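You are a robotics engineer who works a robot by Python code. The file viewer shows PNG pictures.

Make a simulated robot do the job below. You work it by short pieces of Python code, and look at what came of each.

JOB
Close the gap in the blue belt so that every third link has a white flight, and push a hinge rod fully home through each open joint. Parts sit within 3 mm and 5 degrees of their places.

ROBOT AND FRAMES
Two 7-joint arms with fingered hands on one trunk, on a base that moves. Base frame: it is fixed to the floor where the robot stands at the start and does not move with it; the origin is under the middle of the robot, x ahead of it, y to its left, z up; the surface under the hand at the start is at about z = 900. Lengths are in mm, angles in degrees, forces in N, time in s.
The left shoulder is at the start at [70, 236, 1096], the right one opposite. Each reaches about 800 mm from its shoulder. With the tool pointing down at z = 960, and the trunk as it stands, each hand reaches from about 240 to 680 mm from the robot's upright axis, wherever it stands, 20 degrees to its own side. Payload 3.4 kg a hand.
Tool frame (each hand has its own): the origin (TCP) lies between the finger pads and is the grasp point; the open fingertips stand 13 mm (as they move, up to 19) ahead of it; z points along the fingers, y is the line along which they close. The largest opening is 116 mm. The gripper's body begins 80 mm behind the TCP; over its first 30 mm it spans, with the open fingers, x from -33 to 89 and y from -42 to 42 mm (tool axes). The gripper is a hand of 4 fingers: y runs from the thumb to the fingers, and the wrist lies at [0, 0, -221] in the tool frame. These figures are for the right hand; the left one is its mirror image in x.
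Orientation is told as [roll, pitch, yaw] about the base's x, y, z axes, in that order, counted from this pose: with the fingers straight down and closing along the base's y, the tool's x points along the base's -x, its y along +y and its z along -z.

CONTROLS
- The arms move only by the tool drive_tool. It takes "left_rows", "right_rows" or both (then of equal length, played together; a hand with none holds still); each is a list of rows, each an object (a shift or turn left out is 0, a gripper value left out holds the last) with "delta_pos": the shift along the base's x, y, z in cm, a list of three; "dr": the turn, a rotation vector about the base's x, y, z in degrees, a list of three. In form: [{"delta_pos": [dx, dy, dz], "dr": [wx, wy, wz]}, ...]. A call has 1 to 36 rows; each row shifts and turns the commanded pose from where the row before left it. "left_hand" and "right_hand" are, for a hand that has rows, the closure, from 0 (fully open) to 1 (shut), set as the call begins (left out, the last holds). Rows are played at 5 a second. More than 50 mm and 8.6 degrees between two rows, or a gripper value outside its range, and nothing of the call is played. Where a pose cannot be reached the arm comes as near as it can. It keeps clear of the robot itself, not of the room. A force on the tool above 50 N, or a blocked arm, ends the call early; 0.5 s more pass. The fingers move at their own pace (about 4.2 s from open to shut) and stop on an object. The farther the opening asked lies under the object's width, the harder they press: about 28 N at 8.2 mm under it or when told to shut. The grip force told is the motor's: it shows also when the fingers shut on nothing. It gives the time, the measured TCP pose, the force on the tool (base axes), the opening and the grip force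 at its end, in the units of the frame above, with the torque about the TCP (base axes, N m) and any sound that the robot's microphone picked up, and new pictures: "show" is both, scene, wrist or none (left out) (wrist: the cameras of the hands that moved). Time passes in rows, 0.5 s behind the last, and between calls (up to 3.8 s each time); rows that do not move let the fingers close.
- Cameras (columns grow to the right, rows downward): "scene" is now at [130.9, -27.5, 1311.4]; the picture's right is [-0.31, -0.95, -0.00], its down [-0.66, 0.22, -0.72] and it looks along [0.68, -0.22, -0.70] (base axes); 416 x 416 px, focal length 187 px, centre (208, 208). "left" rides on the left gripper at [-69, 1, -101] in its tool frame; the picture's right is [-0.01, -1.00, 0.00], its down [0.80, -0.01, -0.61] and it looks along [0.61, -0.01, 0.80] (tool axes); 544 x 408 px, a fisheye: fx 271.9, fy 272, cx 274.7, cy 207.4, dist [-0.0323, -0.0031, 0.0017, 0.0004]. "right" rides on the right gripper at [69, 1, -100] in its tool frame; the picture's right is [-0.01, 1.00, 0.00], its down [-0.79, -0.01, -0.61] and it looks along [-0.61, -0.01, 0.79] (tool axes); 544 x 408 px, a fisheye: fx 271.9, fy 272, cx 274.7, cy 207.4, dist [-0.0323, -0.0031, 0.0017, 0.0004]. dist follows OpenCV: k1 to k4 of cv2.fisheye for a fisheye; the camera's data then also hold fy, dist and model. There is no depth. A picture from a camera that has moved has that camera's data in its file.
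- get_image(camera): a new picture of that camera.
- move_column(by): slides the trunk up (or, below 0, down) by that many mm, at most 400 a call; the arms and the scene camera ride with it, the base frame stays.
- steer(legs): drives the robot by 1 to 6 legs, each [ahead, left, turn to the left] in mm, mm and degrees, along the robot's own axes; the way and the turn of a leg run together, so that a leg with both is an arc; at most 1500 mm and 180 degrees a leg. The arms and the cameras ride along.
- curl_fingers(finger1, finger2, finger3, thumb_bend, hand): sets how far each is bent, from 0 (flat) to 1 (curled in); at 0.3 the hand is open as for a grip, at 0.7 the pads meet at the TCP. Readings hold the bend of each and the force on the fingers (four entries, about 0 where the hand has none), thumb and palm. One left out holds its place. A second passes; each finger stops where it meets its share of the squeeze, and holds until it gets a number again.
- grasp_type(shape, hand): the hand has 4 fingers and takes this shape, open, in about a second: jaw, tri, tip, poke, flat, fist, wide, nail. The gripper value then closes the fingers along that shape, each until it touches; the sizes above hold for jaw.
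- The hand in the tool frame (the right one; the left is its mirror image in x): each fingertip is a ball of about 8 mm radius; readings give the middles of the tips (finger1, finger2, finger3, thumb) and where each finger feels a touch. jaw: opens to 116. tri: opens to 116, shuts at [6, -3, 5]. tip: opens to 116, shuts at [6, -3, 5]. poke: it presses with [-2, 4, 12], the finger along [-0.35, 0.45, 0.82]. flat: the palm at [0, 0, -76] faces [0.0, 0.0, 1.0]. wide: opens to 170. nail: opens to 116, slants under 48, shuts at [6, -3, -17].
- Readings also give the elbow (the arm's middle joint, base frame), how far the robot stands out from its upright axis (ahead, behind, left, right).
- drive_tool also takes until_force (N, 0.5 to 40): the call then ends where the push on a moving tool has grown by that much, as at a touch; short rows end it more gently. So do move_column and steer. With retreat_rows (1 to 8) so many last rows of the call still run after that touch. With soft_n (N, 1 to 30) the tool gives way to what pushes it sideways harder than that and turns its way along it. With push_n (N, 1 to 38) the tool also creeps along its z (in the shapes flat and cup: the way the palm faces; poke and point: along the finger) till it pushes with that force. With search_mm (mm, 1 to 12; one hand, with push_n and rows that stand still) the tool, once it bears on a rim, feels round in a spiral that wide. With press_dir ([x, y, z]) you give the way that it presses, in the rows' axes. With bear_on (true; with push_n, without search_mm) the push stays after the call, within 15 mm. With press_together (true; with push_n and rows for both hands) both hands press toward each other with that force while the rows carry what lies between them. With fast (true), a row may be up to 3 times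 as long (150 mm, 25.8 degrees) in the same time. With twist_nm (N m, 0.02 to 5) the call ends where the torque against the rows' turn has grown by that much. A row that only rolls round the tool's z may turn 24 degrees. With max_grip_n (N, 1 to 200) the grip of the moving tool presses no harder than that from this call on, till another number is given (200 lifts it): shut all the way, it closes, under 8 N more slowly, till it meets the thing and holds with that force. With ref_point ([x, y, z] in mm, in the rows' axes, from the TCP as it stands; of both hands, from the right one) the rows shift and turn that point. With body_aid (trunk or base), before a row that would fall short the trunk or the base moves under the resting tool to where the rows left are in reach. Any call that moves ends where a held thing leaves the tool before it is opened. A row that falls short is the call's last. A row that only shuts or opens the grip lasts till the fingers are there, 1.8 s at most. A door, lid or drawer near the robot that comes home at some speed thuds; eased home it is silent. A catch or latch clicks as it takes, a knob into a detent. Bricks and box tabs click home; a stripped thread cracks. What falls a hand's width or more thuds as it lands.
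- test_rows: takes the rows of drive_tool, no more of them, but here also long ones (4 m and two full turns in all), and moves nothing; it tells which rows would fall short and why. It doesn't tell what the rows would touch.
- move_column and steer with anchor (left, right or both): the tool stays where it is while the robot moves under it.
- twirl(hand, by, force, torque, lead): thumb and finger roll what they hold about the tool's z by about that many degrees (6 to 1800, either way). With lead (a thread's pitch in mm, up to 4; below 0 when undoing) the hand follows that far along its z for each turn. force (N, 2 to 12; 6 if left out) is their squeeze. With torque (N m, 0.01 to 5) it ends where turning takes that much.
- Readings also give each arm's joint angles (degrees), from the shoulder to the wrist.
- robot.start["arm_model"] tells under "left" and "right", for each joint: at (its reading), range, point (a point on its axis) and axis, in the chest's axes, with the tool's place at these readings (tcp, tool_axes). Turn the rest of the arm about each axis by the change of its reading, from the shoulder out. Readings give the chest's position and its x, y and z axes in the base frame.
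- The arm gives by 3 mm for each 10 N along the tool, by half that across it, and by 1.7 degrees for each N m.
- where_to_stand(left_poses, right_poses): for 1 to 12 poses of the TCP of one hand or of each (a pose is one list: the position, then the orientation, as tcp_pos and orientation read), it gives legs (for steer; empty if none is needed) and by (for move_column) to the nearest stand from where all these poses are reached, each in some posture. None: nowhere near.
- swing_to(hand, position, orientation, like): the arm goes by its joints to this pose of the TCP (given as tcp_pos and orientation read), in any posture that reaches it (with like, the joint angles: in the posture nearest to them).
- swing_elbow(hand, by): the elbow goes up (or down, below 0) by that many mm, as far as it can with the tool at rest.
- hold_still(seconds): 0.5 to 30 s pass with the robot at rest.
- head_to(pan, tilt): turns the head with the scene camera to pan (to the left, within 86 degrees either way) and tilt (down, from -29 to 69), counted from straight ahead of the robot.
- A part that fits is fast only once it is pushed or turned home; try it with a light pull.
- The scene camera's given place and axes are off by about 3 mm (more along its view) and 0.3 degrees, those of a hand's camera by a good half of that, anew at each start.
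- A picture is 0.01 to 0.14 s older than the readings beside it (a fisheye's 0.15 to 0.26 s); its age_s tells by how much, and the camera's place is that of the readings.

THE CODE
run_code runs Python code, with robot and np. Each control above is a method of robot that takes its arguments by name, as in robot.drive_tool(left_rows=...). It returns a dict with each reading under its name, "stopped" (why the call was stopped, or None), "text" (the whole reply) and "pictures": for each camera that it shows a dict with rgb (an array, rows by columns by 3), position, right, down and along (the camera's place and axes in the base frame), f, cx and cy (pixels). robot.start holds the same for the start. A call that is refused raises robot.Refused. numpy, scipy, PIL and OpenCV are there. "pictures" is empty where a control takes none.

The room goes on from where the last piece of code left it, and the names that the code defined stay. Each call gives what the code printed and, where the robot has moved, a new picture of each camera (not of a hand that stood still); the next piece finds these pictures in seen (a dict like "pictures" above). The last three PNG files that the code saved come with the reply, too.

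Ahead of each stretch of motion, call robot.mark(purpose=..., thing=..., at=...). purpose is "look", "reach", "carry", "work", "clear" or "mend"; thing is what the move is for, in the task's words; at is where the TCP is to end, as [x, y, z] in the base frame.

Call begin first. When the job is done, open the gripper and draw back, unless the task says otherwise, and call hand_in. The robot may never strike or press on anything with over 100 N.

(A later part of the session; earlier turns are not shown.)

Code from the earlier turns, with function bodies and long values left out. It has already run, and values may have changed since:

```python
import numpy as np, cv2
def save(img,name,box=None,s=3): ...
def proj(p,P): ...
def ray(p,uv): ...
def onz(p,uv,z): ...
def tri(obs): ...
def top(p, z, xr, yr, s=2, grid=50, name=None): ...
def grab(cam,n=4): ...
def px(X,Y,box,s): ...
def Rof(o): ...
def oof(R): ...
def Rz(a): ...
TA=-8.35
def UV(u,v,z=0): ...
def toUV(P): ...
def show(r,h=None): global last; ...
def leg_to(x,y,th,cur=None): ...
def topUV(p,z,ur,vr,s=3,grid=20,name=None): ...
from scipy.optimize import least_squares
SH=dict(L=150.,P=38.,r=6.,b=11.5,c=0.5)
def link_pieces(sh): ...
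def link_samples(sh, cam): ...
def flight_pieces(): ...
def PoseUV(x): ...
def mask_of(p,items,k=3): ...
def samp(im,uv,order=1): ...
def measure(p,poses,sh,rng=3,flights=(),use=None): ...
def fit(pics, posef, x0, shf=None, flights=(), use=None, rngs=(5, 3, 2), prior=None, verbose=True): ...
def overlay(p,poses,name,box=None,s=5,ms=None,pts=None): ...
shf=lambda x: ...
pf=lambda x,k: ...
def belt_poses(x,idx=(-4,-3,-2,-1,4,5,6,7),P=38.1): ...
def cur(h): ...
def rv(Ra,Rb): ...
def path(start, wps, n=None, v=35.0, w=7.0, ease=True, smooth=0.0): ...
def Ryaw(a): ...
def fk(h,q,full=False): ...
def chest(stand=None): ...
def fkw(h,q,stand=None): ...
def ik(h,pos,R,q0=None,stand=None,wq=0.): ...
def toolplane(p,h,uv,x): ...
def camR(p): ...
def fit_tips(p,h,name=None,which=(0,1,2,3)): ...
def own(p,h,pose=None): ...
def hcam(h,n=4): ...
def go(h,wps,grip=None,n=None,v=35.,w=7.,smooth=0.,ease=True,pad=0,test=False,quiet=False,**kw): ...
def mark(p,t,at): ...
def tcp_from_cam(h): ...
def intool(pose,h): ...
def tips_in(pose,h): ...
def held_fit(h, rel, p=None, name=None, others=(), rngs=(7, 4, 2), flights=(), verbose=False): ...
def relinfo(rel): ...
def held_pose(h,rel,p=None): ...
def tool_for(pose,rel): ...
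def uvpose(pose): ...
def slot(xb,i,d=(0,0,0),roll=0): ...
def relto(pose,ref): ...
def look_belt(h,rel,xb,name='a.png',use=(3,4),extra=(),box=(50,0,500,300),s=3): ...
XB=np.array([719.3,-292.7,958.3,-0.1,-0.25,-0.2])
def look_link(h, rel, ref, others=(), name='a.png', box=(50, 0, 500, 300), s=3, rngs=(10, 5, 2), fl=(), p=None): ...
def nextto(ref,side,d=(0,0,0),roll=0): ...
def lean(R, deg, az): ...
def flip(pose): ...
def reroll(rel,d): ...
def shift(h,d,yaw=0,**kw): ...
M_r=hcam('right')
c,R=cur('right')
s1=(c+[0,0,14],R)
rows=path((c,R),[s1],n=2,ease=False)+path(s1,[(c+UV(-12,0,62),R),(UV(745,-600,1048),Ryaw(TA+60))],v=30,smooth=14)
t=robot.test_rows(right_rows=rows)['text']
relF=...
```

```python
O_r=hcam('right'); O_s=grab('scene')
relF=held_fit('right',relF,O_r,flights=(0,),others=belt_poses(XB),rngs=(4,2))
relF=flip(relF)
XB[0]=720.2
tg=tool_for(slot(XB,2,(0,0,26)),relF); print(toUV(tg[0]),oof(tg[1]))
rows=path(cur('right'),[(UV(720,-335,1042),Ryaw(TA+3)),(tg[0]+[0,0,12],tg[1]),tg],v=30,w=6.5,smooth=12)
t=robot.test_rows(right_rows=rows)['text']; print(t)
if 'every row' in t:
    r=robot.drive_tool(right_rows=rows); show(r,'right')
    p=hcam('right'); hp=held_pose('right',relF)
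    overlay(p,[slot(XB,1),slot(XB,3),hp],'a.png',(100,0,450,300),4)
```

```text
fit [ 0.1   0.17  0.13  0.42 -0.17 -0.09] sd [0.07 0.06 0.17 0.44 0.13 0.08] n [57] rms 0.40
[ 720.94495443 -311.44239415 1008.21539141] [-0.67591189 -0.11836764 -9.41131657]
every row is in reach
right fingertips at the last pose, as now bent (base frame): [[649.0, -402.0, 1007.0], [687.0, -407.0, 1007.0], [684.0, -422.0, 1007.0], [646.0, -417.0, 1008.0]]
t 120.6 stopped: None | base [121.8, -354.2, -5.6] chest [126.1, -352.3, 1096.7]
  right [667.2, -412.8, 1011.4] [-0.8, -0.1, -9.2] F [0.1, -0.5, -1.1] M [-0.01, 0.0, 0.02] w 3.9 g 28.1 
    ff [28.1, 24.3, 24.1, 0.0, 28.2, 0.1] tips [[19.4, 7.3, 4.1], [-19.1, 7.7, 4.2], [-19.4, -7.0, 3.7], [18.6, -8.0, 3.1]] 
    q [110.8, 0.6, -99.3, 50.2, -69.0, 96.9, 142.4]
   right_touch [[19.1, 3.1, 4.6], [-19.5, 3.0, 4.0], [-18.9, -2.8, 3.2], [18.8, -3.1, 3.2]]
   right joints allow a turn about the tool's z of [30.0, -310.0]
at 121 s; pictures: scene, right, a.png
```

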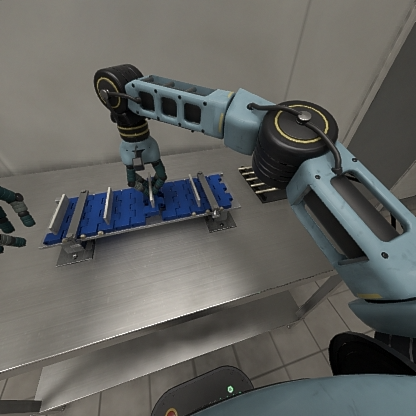

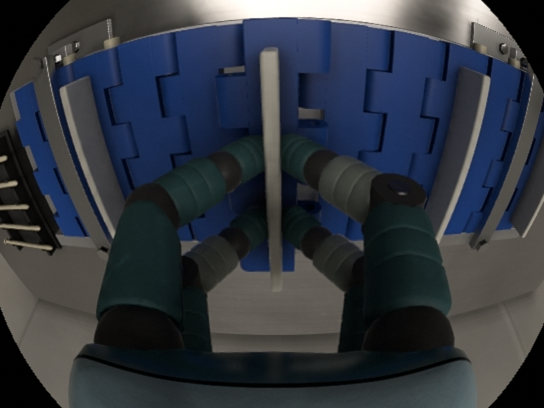

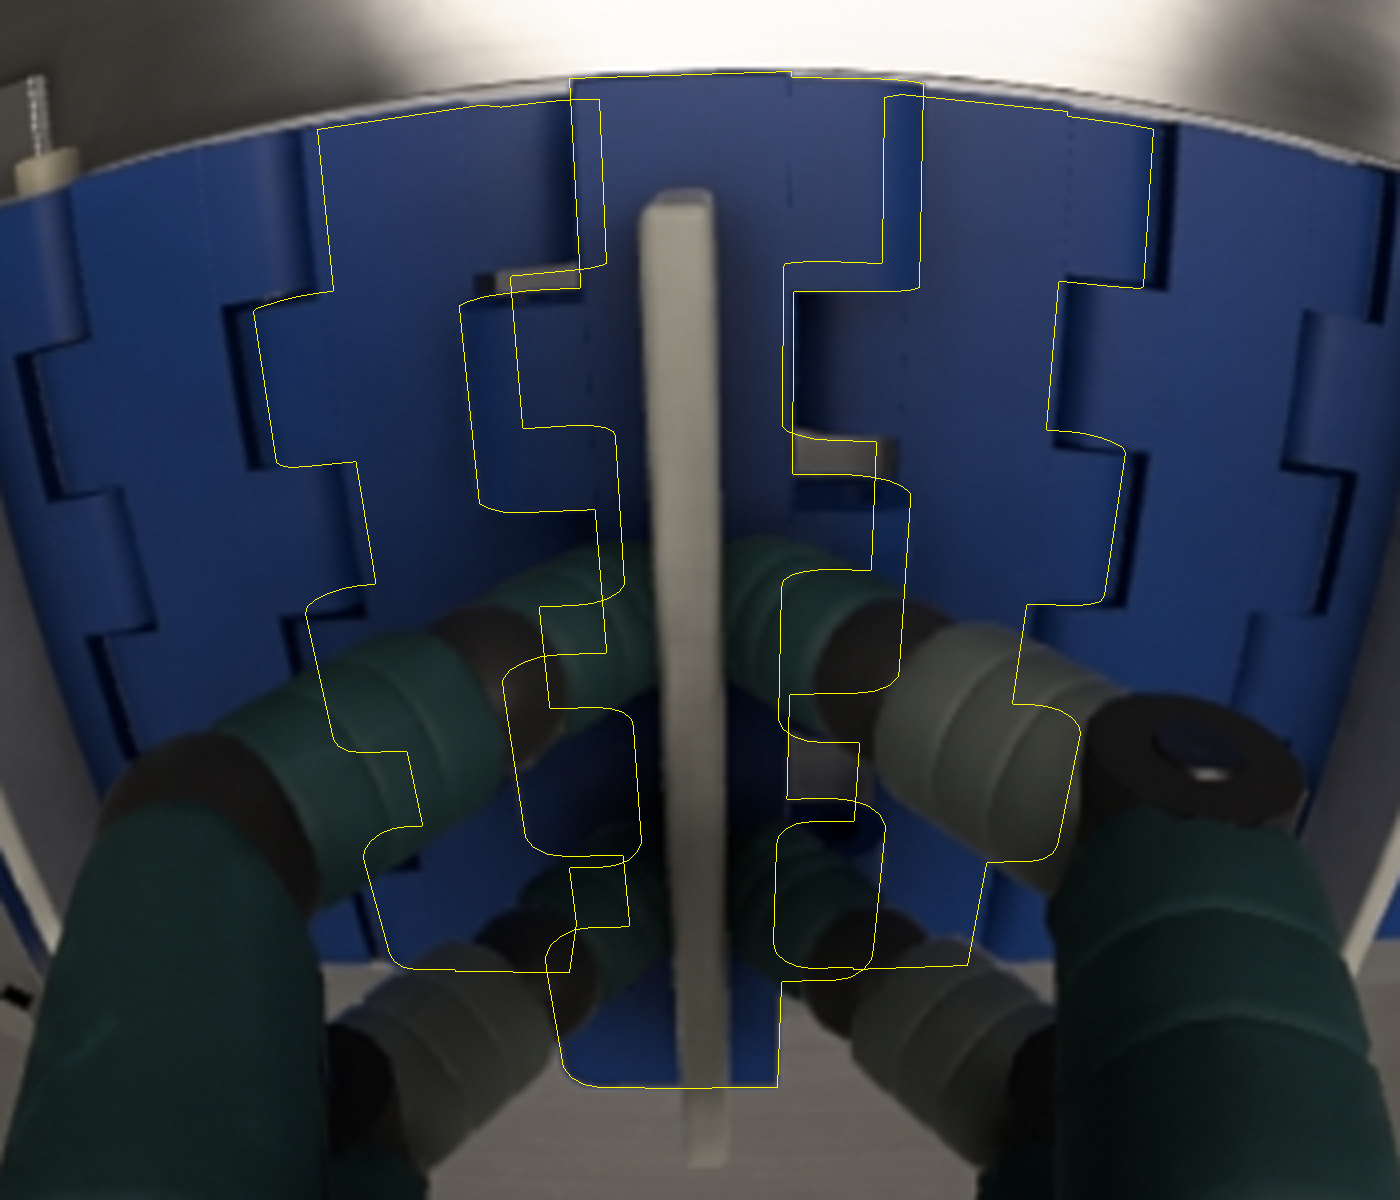

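```python
def top_edges(p,ref,idx,rng=3.5,w=7.):
    # for each link: offset (in V) of the notch walls that face the camera, and (in U) of the near and far ends
    im=p['rgb'].astype(float); out=[]
    for i in idx:
        R,t=slot(ref,i); cam=R.T@(p['position']-t); sg=1 if cam[1]>0 else -1
        for k in ((1,3,5) if sg>0 else (0,2,4)):
            ss=-75.25+25.08*k+np.linspace(5,20,8); ts=np.arange(-rng,rng,.1)
            G=np.stack(np.broadcast_arrays(ss[:,None],sg*SH['b']+ts[None],w),-1); uv=proj(p,G@R.T+t)
            pr=samp(im[...,2],uv,3).mean(0); g=sg*(pr[6:]-pr[:-6]); j=np.argmax(g)
            inn=proj(p,np.stack(np.broadcast_arrays(ss,sg*(SH['b']-rng),w),-1)@R.T+t)
            if g[j]>12 and (samp(im[...,2],inn)>1.35*samp(im[...,1],inn)).all(): out.append((i,'v',ss.mean(),sg*SH['b'],ts[3:-3][j]))
        for sg2 in (-1,1):
            tt=np.linspace(-9,9,10); ss=np.arange(-rng-1,rng+1,.1)
            G=np.stack(np.broadcast_arrays(sg2*75.25+ss[None],tt[:,None],w),-1); uv=proj(p,G@R.T+t)
            if uv[...,1].min()<1: continue
            pr=samp(im[...,0],uv,3); g=sg2*(pr.mean(0)[10:]-pr.mean(0)[:-10]); j=np.argmax(g); o=uv[:,-1 if sg2>0 else 0]; inn=uv[:,0 if sg2>0 else -1]
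            if g[j]>12 and (samp(im[...,0],o)>.85*samp(im[...,2],o)).all() and (samp(im[...,2],inn)>1.35*samp(im[...,1],inn)).all(): out.append((i,'u',sg2*75.25,0,ss[5:-5][j]))
    return out
def report(p,ref,idx=range(-2,6),**k):
    E=top_edges(p,ref,idx,**k)
    for i in idx: print(i,' '.join('%s@%d:%+.2f'%(e[1],e[2],e[4]) for e in E if e[0]==i))
    return E
ref=np.array([720.0,-292.7,960.,0,0,0])
for z in (958.5,960,961.5):
    ref[2]=z; print(z); report(p,ref,[-2,-1,0,1,3,4,5],rng=4.5)
print(uvpose(hp).round(2))
```

```text
958.5
-2 v@-12:+1.30 v@37:+1.40 u@-75:-2.10 u@75:-1.50
-1 v@-62:-2.80 v@-12:-2.70 u@-75:-1.90
0 v@-62:-1.90 v@-12:-1.70 u@-75:-1.10
1 u@-75:-1.00
3 u@-75:-0.80
4 v@-37:+0.80 u@-75:-1.30
5 v@-37:+1.90 v@12:+1.80 u@-75:-1.20
960
-2 v@-12:-0.10 v@37:-0.00 u@-75:-2.00 u@75:-2.90
-1 v@-62:-3.80 v@-12:-3.70 u@-75:-1.90
0 v@-62:-2.50 v@-12:-2.30 u@-75:-1.10
1 u@-75:-1.00
3 u@-75:-0.70
4 v@-37:+1.60 u@-75:-1.20
5 v@-37:+2.90 v@12:+3.00 u@-75:-1.10
961.5
-2 v@-12:-1.60 v@37:-1.50 u@-75:-2.00
-1 v@-62:-4.20 v@-12:-4.20 u@-75:-3.20
0 v@-62:-3.10 v@-12:-2.90 u@-75:-1.00
1 u@-75:-0.90
3 u@-75:-0.60
4 v@-37:+2.30 u@-75:-1.10
5 v@-37:+4.00 v@12:+3.90 u@-75:-1.00
[ 719.2  -311.78  987.57    0.11   -0.37   -0.18]
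at 121 s; pictures: none, as the robot has not moved
```

```python
def fit_top(p,ref,idx=(-1,4,5),uidx=(-2,-1,4,5)):
    x=np.array(ref,float)
    for rng in (3.5,2):
        E=[e for e in top_edges(p,x,sorted(set(idx)|set(uidx)),rng) if (e[1]=='v' and e[0] in idx) or (e[1]=='u' and e[0] in uidx and e[2]<0)]
        obs=[]
        for i,k,s,t,d in E:
            R,tt=slot(x,i); obs.append(proj(p,R@np.array([s+(d if k=='u' else 0),t+(d if k=='v' else 0),7.])+tt))
        def f(y):
            o=[]
            for (i,k,s,t,d),uv in zip(E,obs):
                R,tt=slot(list(y)+[0,0],i); q=R.T@(onz(p,uv,y[2]+7)-tt); o.append(q[0]-s if k=='u' else q[1]-t)
            return np.r_[o,(y-np.array(ref[:4]))*.01]
        s=least_squares(f,x[:4],loss='soft_l1',f_scale=.2); x[:4]=s.x
    print('top fit',x.round(2),s.fun[:-4].round(2)); return x
shift('right',(0,-0.5,-14),0.05,v=5,until_force=3)
p=hcam('right'); hp=held_pose('right',relF)
xt=fit_top(p,[718.5,-293.4,957,0.2,0,0]); report(p,xt,[-1,0,1,3,4,5],rng=2.5); print(relto(hp,slot(xt,2)))
overlay(p,[slot(xt,1),slot(xt,3),hp],'a.png',(100,0,450,300),4)
save(np.clip(p['rgb']*1.6,0,255).astype(np.uint8),'b.png',(180,0,380,150),7)
```

```text
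t 122.3 stopped: None | base [121.8, -354.2, -5.6] chest [126.1, -352.4, 1096.7]
  right [667.2, -413.0, 995.9] [-0.8, -0.1, -9.2] F [1.1, -0.9, -1.0] M [0.01, 0.01, 0.04] w 3.9 g 27.9 
    ff [28.2, 24.2, 24.2, 0.0, 28.3, 0.0] tips [[19.4, 7.3, 4.1], [-19.1, 7.7, 4.2], [-19.4, -7.0, 3.7], [18.6, -8.0, 3.1]] 
    q [109.6, 1.5, -99.9, 52.1, -69.6, 95.3, 143.1]
   right_touch [[18.8, 3.4, 3.7], [-19.2, 2.8, 4.4], [-19.1, -3.7, 4.3], [18.9, -2.9, 2.9]]
   right joints allow a turn about the tool's z of [30.0, -310.0]
top fit [ 718.24 -292.97  953.72    0.16    0.      0.  ] [ 0.    0.    0.02 -0.08  0.02 -0.24  0.08  0.1   0.02 -0.  ]
-1 v@-62:+0.00 v@-12:+0.00 u@-75:+0.00
0 v@-62:+0.10 v@-12:+0.00 u@-75:+0.70
1 v@-62:+1.50 u@-75:+0.70
3 u@-75:+0.70
4 v@-37:+0.10 v@62:-0.30 u@-75:+0.00
5 v@-37:+0.10 v@12:+0.00 u@-75:+0.00
[ 0.93  0.04 18.35 -0.37 -0.18 -0.05]
at 122 s; pictures: scene, right, a.png, b.png
```

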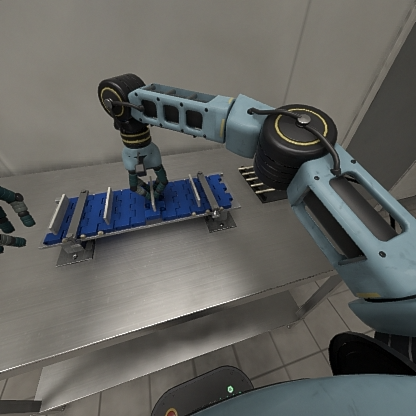

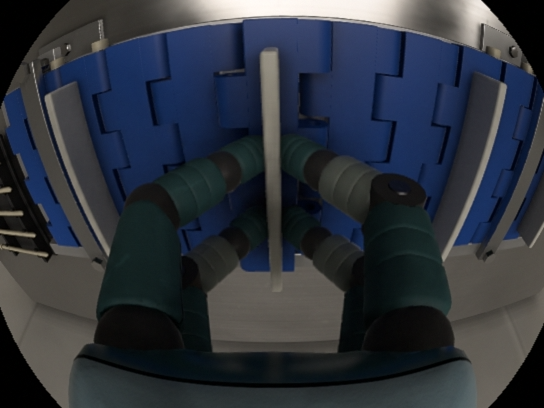

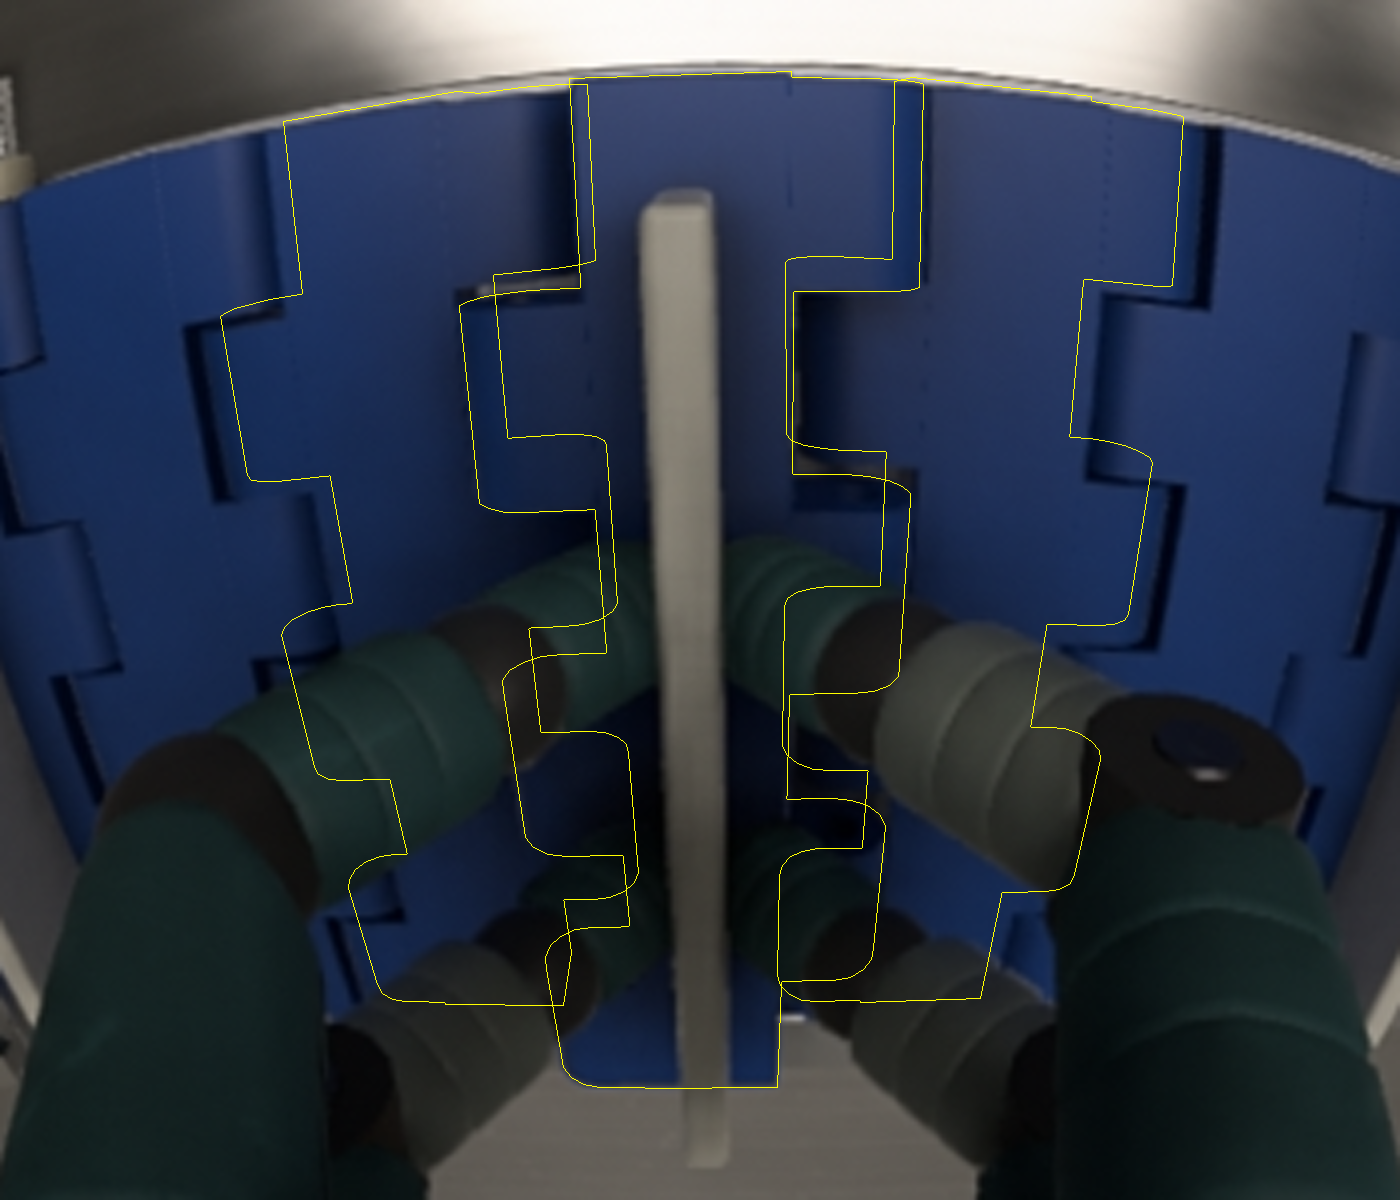

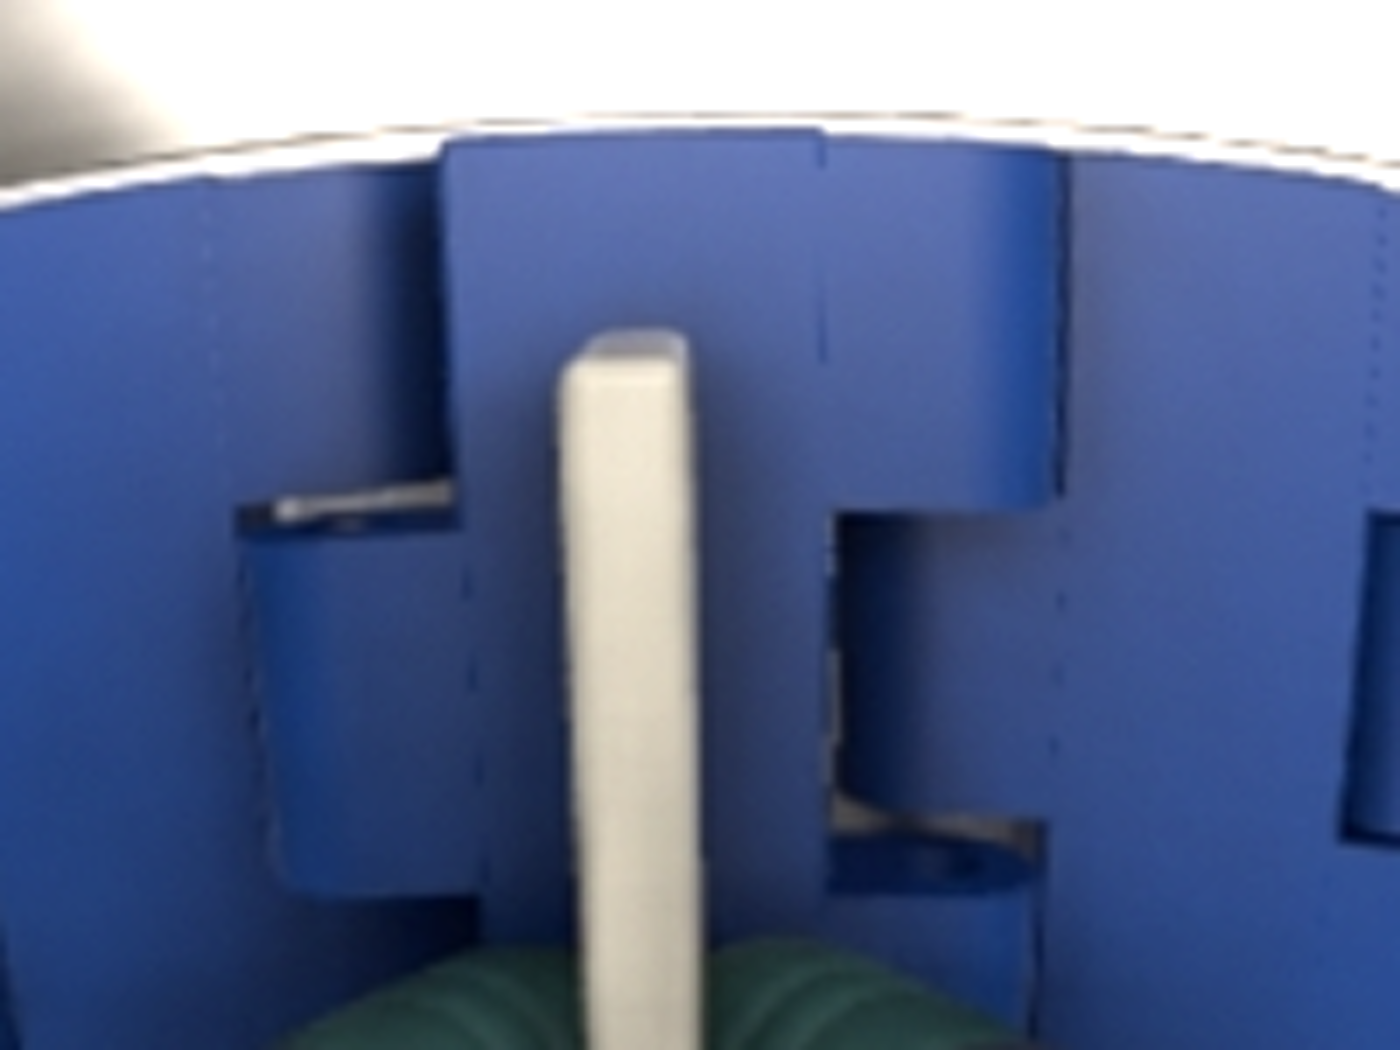

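```python
c,R=cur('right'); s1=(c+UV(-0.7,0.1,-0.6),R)
rows=path((c,R),[s1],n=1)+path(s1,[(c+UV(-0.7,0.1,-18.5),R)],v=2.6,ease=False)
r=robot.drive_tool(right_rows=rows,until_force=4); show(r,'right'); print(toUV(cur('right')[0]-c))
p=hcam('right'); save(np.clip(p['rgb']*1.6,0,255).astype(np.uint8),'b.png',(100,0,450,300),4)
```

```text
t 124.6 stopped: stopped in row 8 (right hand): the force on the tool changed by as much as was asked; the commanded pose now lies on the row's line, as far along as the tool got | base [121.8, -354.2, -5.6] chest [126.1, -352.4, 1096.6]
  right [667.1, -412.4, 982.1] [-0.8, -0.1, -9.1] F [0.1, -0.3, 0.2] M [-0.05, 0.0, 0.02] w 4.2 g 28.1 
    ff [29.0, 24.2, 24.0, 0.0, 29.0, 0.1] tips [[19.4, 7.3, 4.1], [-19.1, 7.7, 4.2], [-19.4, -7.0, 3.7], [18.6, -8.0, 3.1]] 
    q [108.5, 1.9, -100.4, 53.7, -70.1, 93.8, 143.9]
   right_touch [[19.5, 2.8, 4.0], [-19.3, 2.6, 3.8], [-19.6, -3.2, 4.8], [19.4, -2.8, 3.2]]
   right joints allow a turn about the tool's z of [30.0, -310.0]
   stopped in row 8 (right hand) the force on the tool changed by as much as was asked; the commanded pose now lies on the row's line, as far along as the tool got
[ -0.18607175   0.5791177  -13.8       ]
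at 125 s; pictures: scene, right, b.png
```

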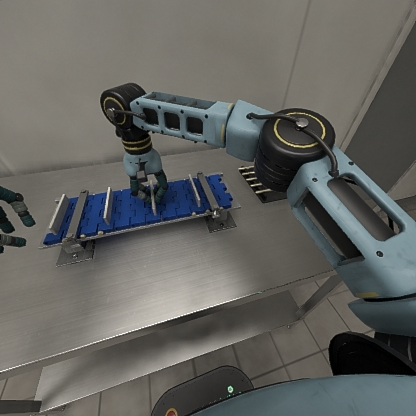

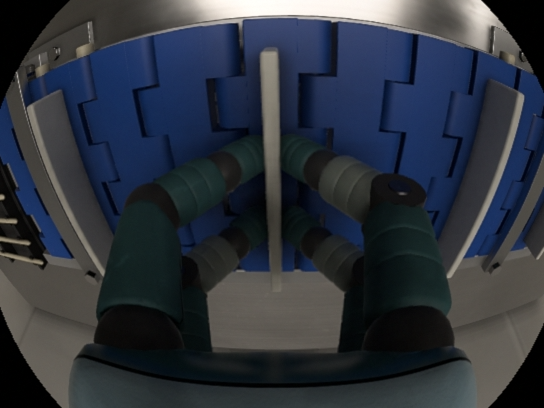

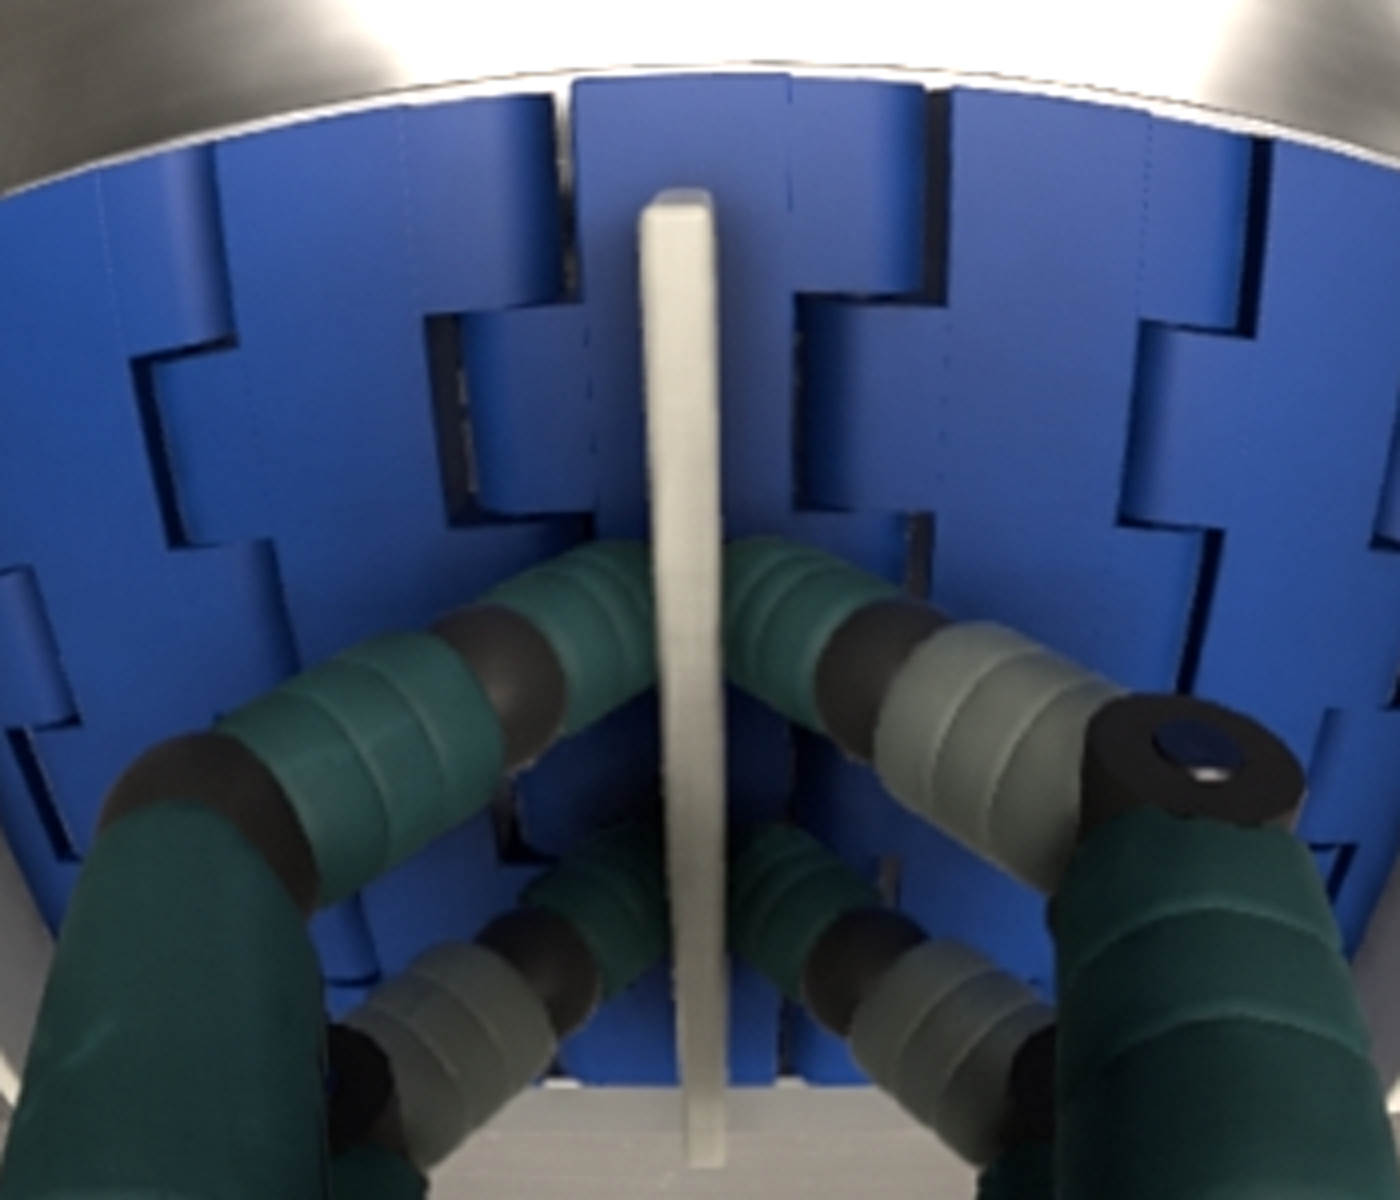

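```python
Q_r=hcam('right',6); hp=held_pose('right',relF); u=uvpose(hp); print(u.round(2))
ref=np.array([u[0],u[1]+19.05,u[2],u[3],0,0]); report(Q_r,ref,[-1,0,1,3,4,5],rng=4.5)
q=dict(Q_r); q['rgb']=np.clip(Q_r['rgb']*1.6,0,255).astype(np.uint8)
topUV(q,u[2]+7,(630,740),(-460,-160),5,grid=10,name='a.png')
topUV(q,u[2],(635,725),(-380,-245),10,grid=10,name='b.png')
```

```text
[ 719.04 -311.4   958.27    0.21   -0.37   -0.18]
-1 v@-62:-3.70 v@-12:-3.60 u@-75:-0.10
0 v@-62:-2.50 v@-12:-2.40 u@-75:+0.40
1 v@-62:-1.90 u@-75:+0.50
3 u@-75:+0.50
4 v@-37:+1.70 u@-75:-0.00
5 v@-37:+3.00 v@12:+3.00 u@-75:-0.00
at 125 s; pictures: a.png, b.png
```

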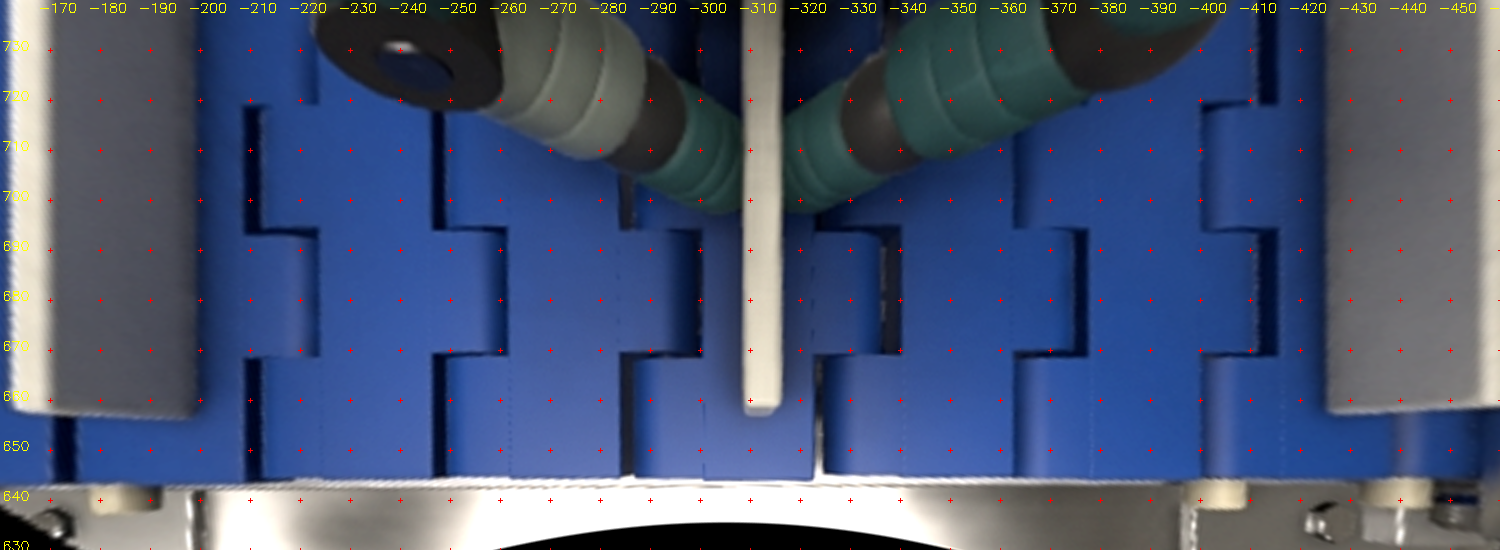

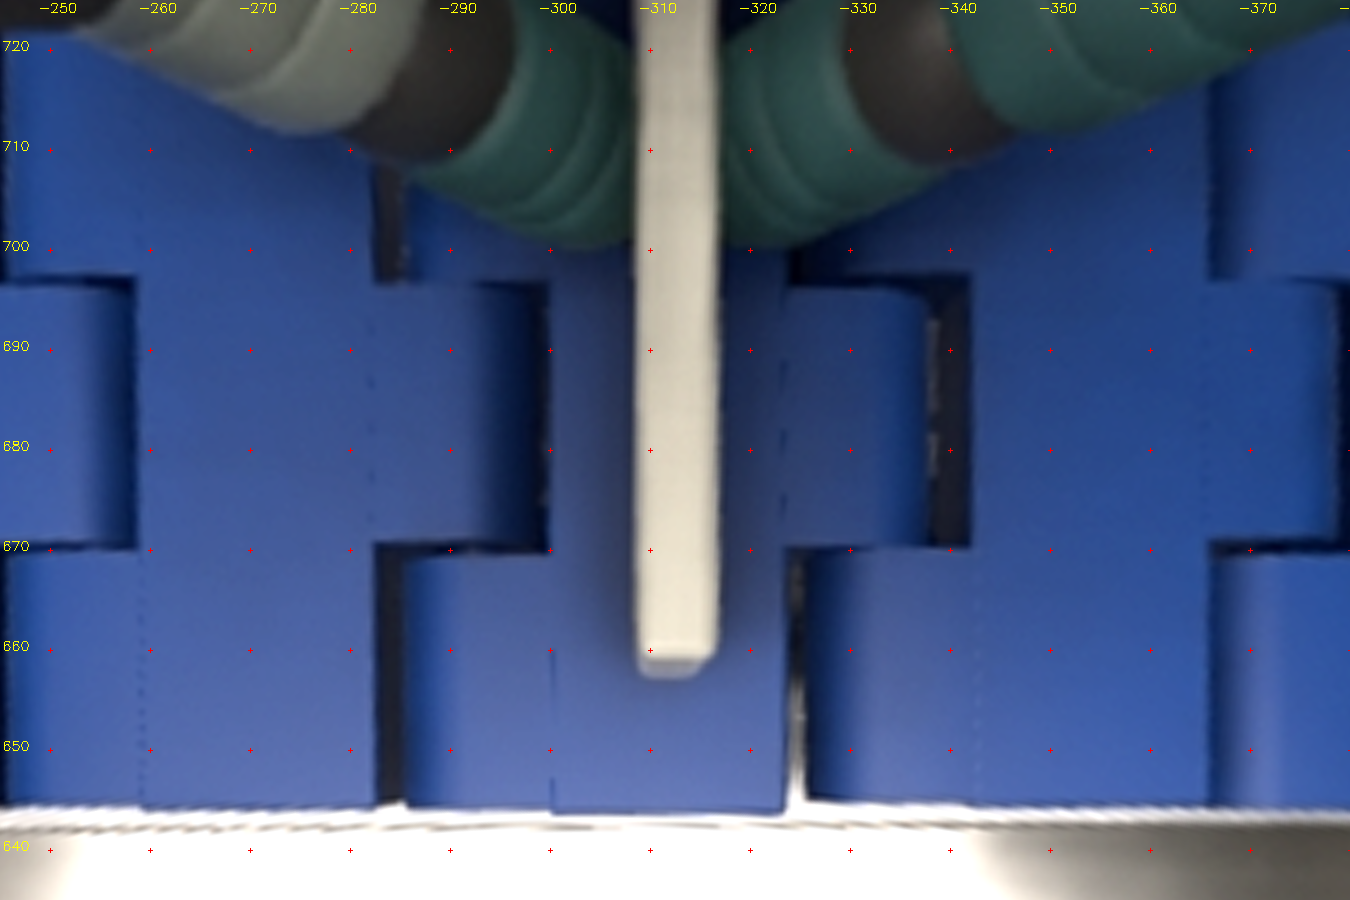

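```python
c,R=cur('right'); mark('clear','link with the white flight',c+[0,0,45])
r=robot.drive_tool(right_rows=[{}]*6,right_hand=0.86); show(r,'right')
save(O_r['rgb'],'a.png',(55,0,280,170),6)
topUV(M_r,929,(680,880),(-720,-610),6,grid=10,name='b.png')
topUV(O_r,929,(680,880),(-800,-610),6,grid=10,name='c.png')
```

```text
t 126.5 stopped: None | base [121.8, -354.2, -5.6] chest [126.0, -352.4, 1096.7]
  right [666.9, -412.9, 981.6] [-0.8, -0.1, -9.2] F [0.2, 0.4, 0.4] M [0.02, 0.03, 0.02] w 16.6 g 0.1 
    ff [0.0, 0.0, 0.0, 0.0, 0.1, 0.0] tips [[18.9, 16.0, 3.8], [-19.3, 15.9, 4.7], [-19.3, -15.9, 4.0], [18.5, -15.5, 6.0]] 
    q [108.4, 2.1, -100.4, 54.0, -70.2, 93.6, 144.0]
   left_mean force [0.19, 0.08, 0.06]
   right_mean force [0.05, 0.02, 0.13]
   right joints allow a turn about the tool's z of [30.0, -310.0]
at 127 s; pictures: scene, right, a.png, b.png, c.png
```

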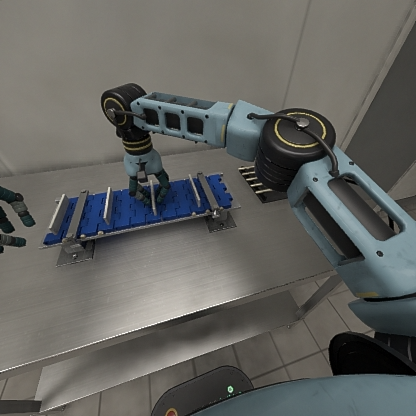

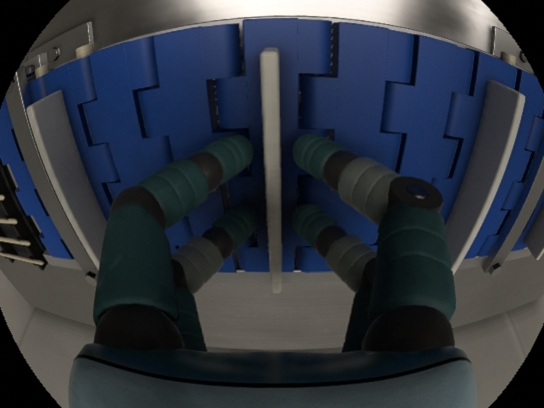

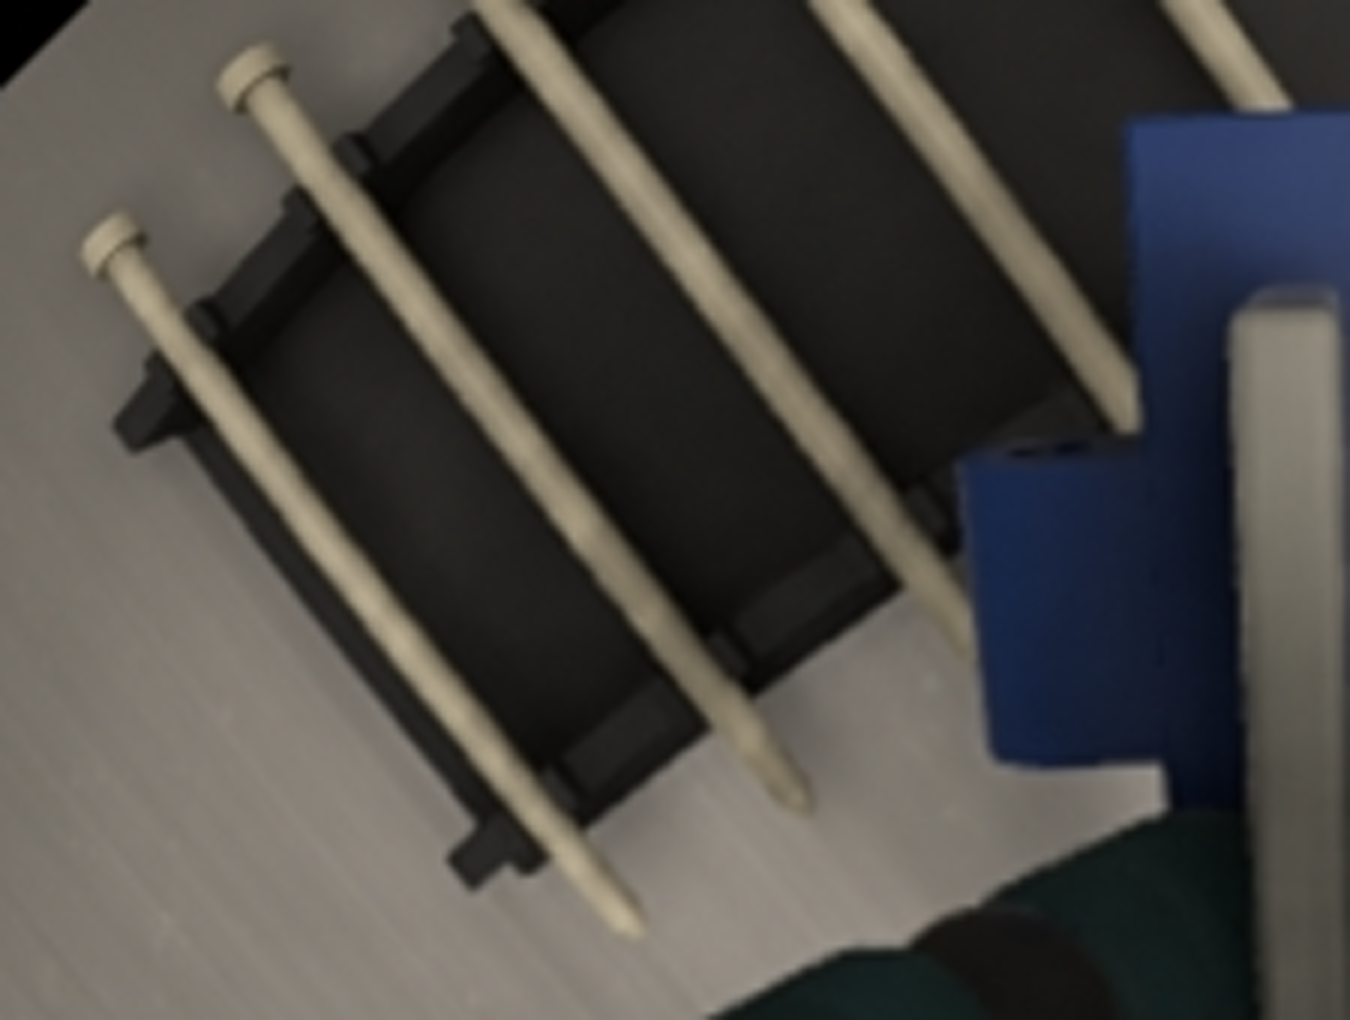

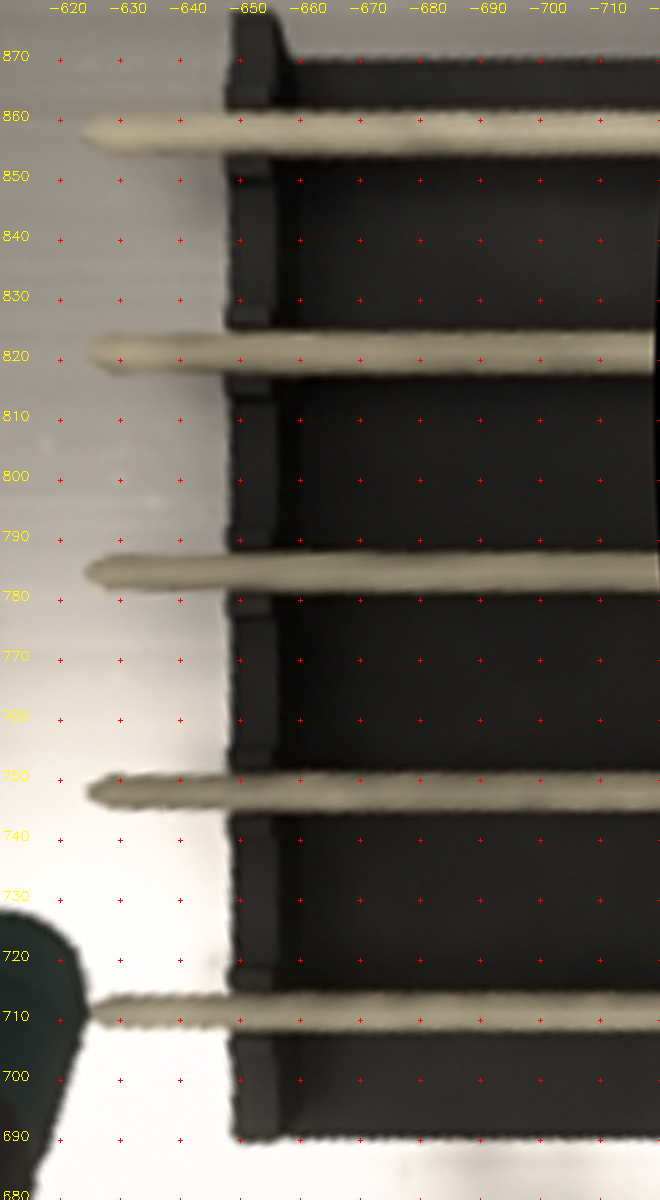

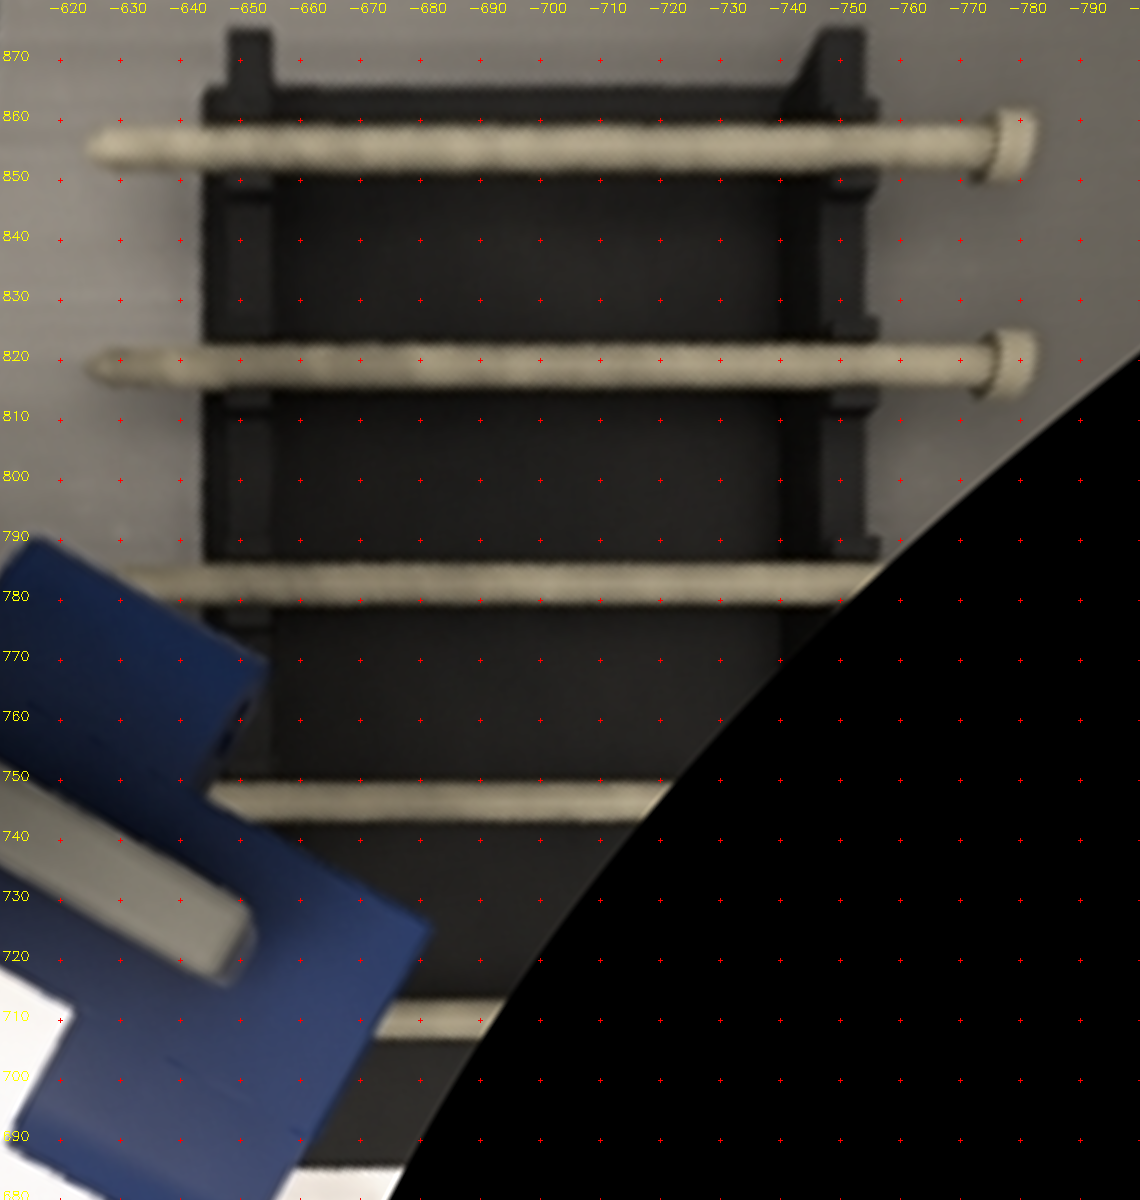

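```python
c,R=cur('right'); Rr=Ryaw(TA+90.2); g=UV(711,-715,958)
mark('reach','hinge rod',UV(711,-715,935))
s1=(c+[0,0,24],R)
rows=path((c,R),[s1],n=2,ease=False)+path(s1,[(c+UV(0,-15,52),R),(UV(712,-670,1030),Ryaw(TA+84)),(g+[0,0,25],Rr),(g,Rr)],v=36,smooth=16)
t=robot.test_rows(right_rows=rows)['text']; print(len(rows),t)
if 'every row' in t:
    r=robot.drive_tool(right_rows=rows); show(r,'right'); print(g)
    R1_r=hcam('right'); R1_s=grab('scene')
    topUV(R1_r,931,(680,880),(-800,-610),6,grid=10,name='a.png'); save(R1_s['rgb'],'b.png',(20,150,260,280),6)
```

```text
20 every row is in reach
right fingertips at the last pose, as now bent (base frame): [[580.0, -827.0, 955.0], [586.0, -789.0, 954.0], [617.0, -794.0, 955.0], [612.0, -832.0, 954.0]]
t 131.9 stopped: None | base [121.8, -354.2, -5.6] chest [124.1, -353.8, 1095.7]
  right [599.1, -810.6, 959.6] [0.2, 0.1, 81.9] F [0.2, 0.5, 0.0] M [0.04, -0.03, -0.01] w 16.6 g 0.0 
    ff [0.1, 0.0, 0.0, 0.0, 0.0, 0.0] tips [[18.9, 16.0, 3.8], [-19.3, 15.9, 4.7], [-19.3, -15.9, 4.0], [18.5, -15.5, 6.0]] 
    q [107.2, 60.8, -99.1, 77.1, -83.3, 97.7, 18.5]
   right joints allow a turn about the tool's z of [150.0, -190.0]
[ 599.63093614 -810.67178342  958.        ]
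at 132 s; pictures: scene, right, a.png, b.png
```

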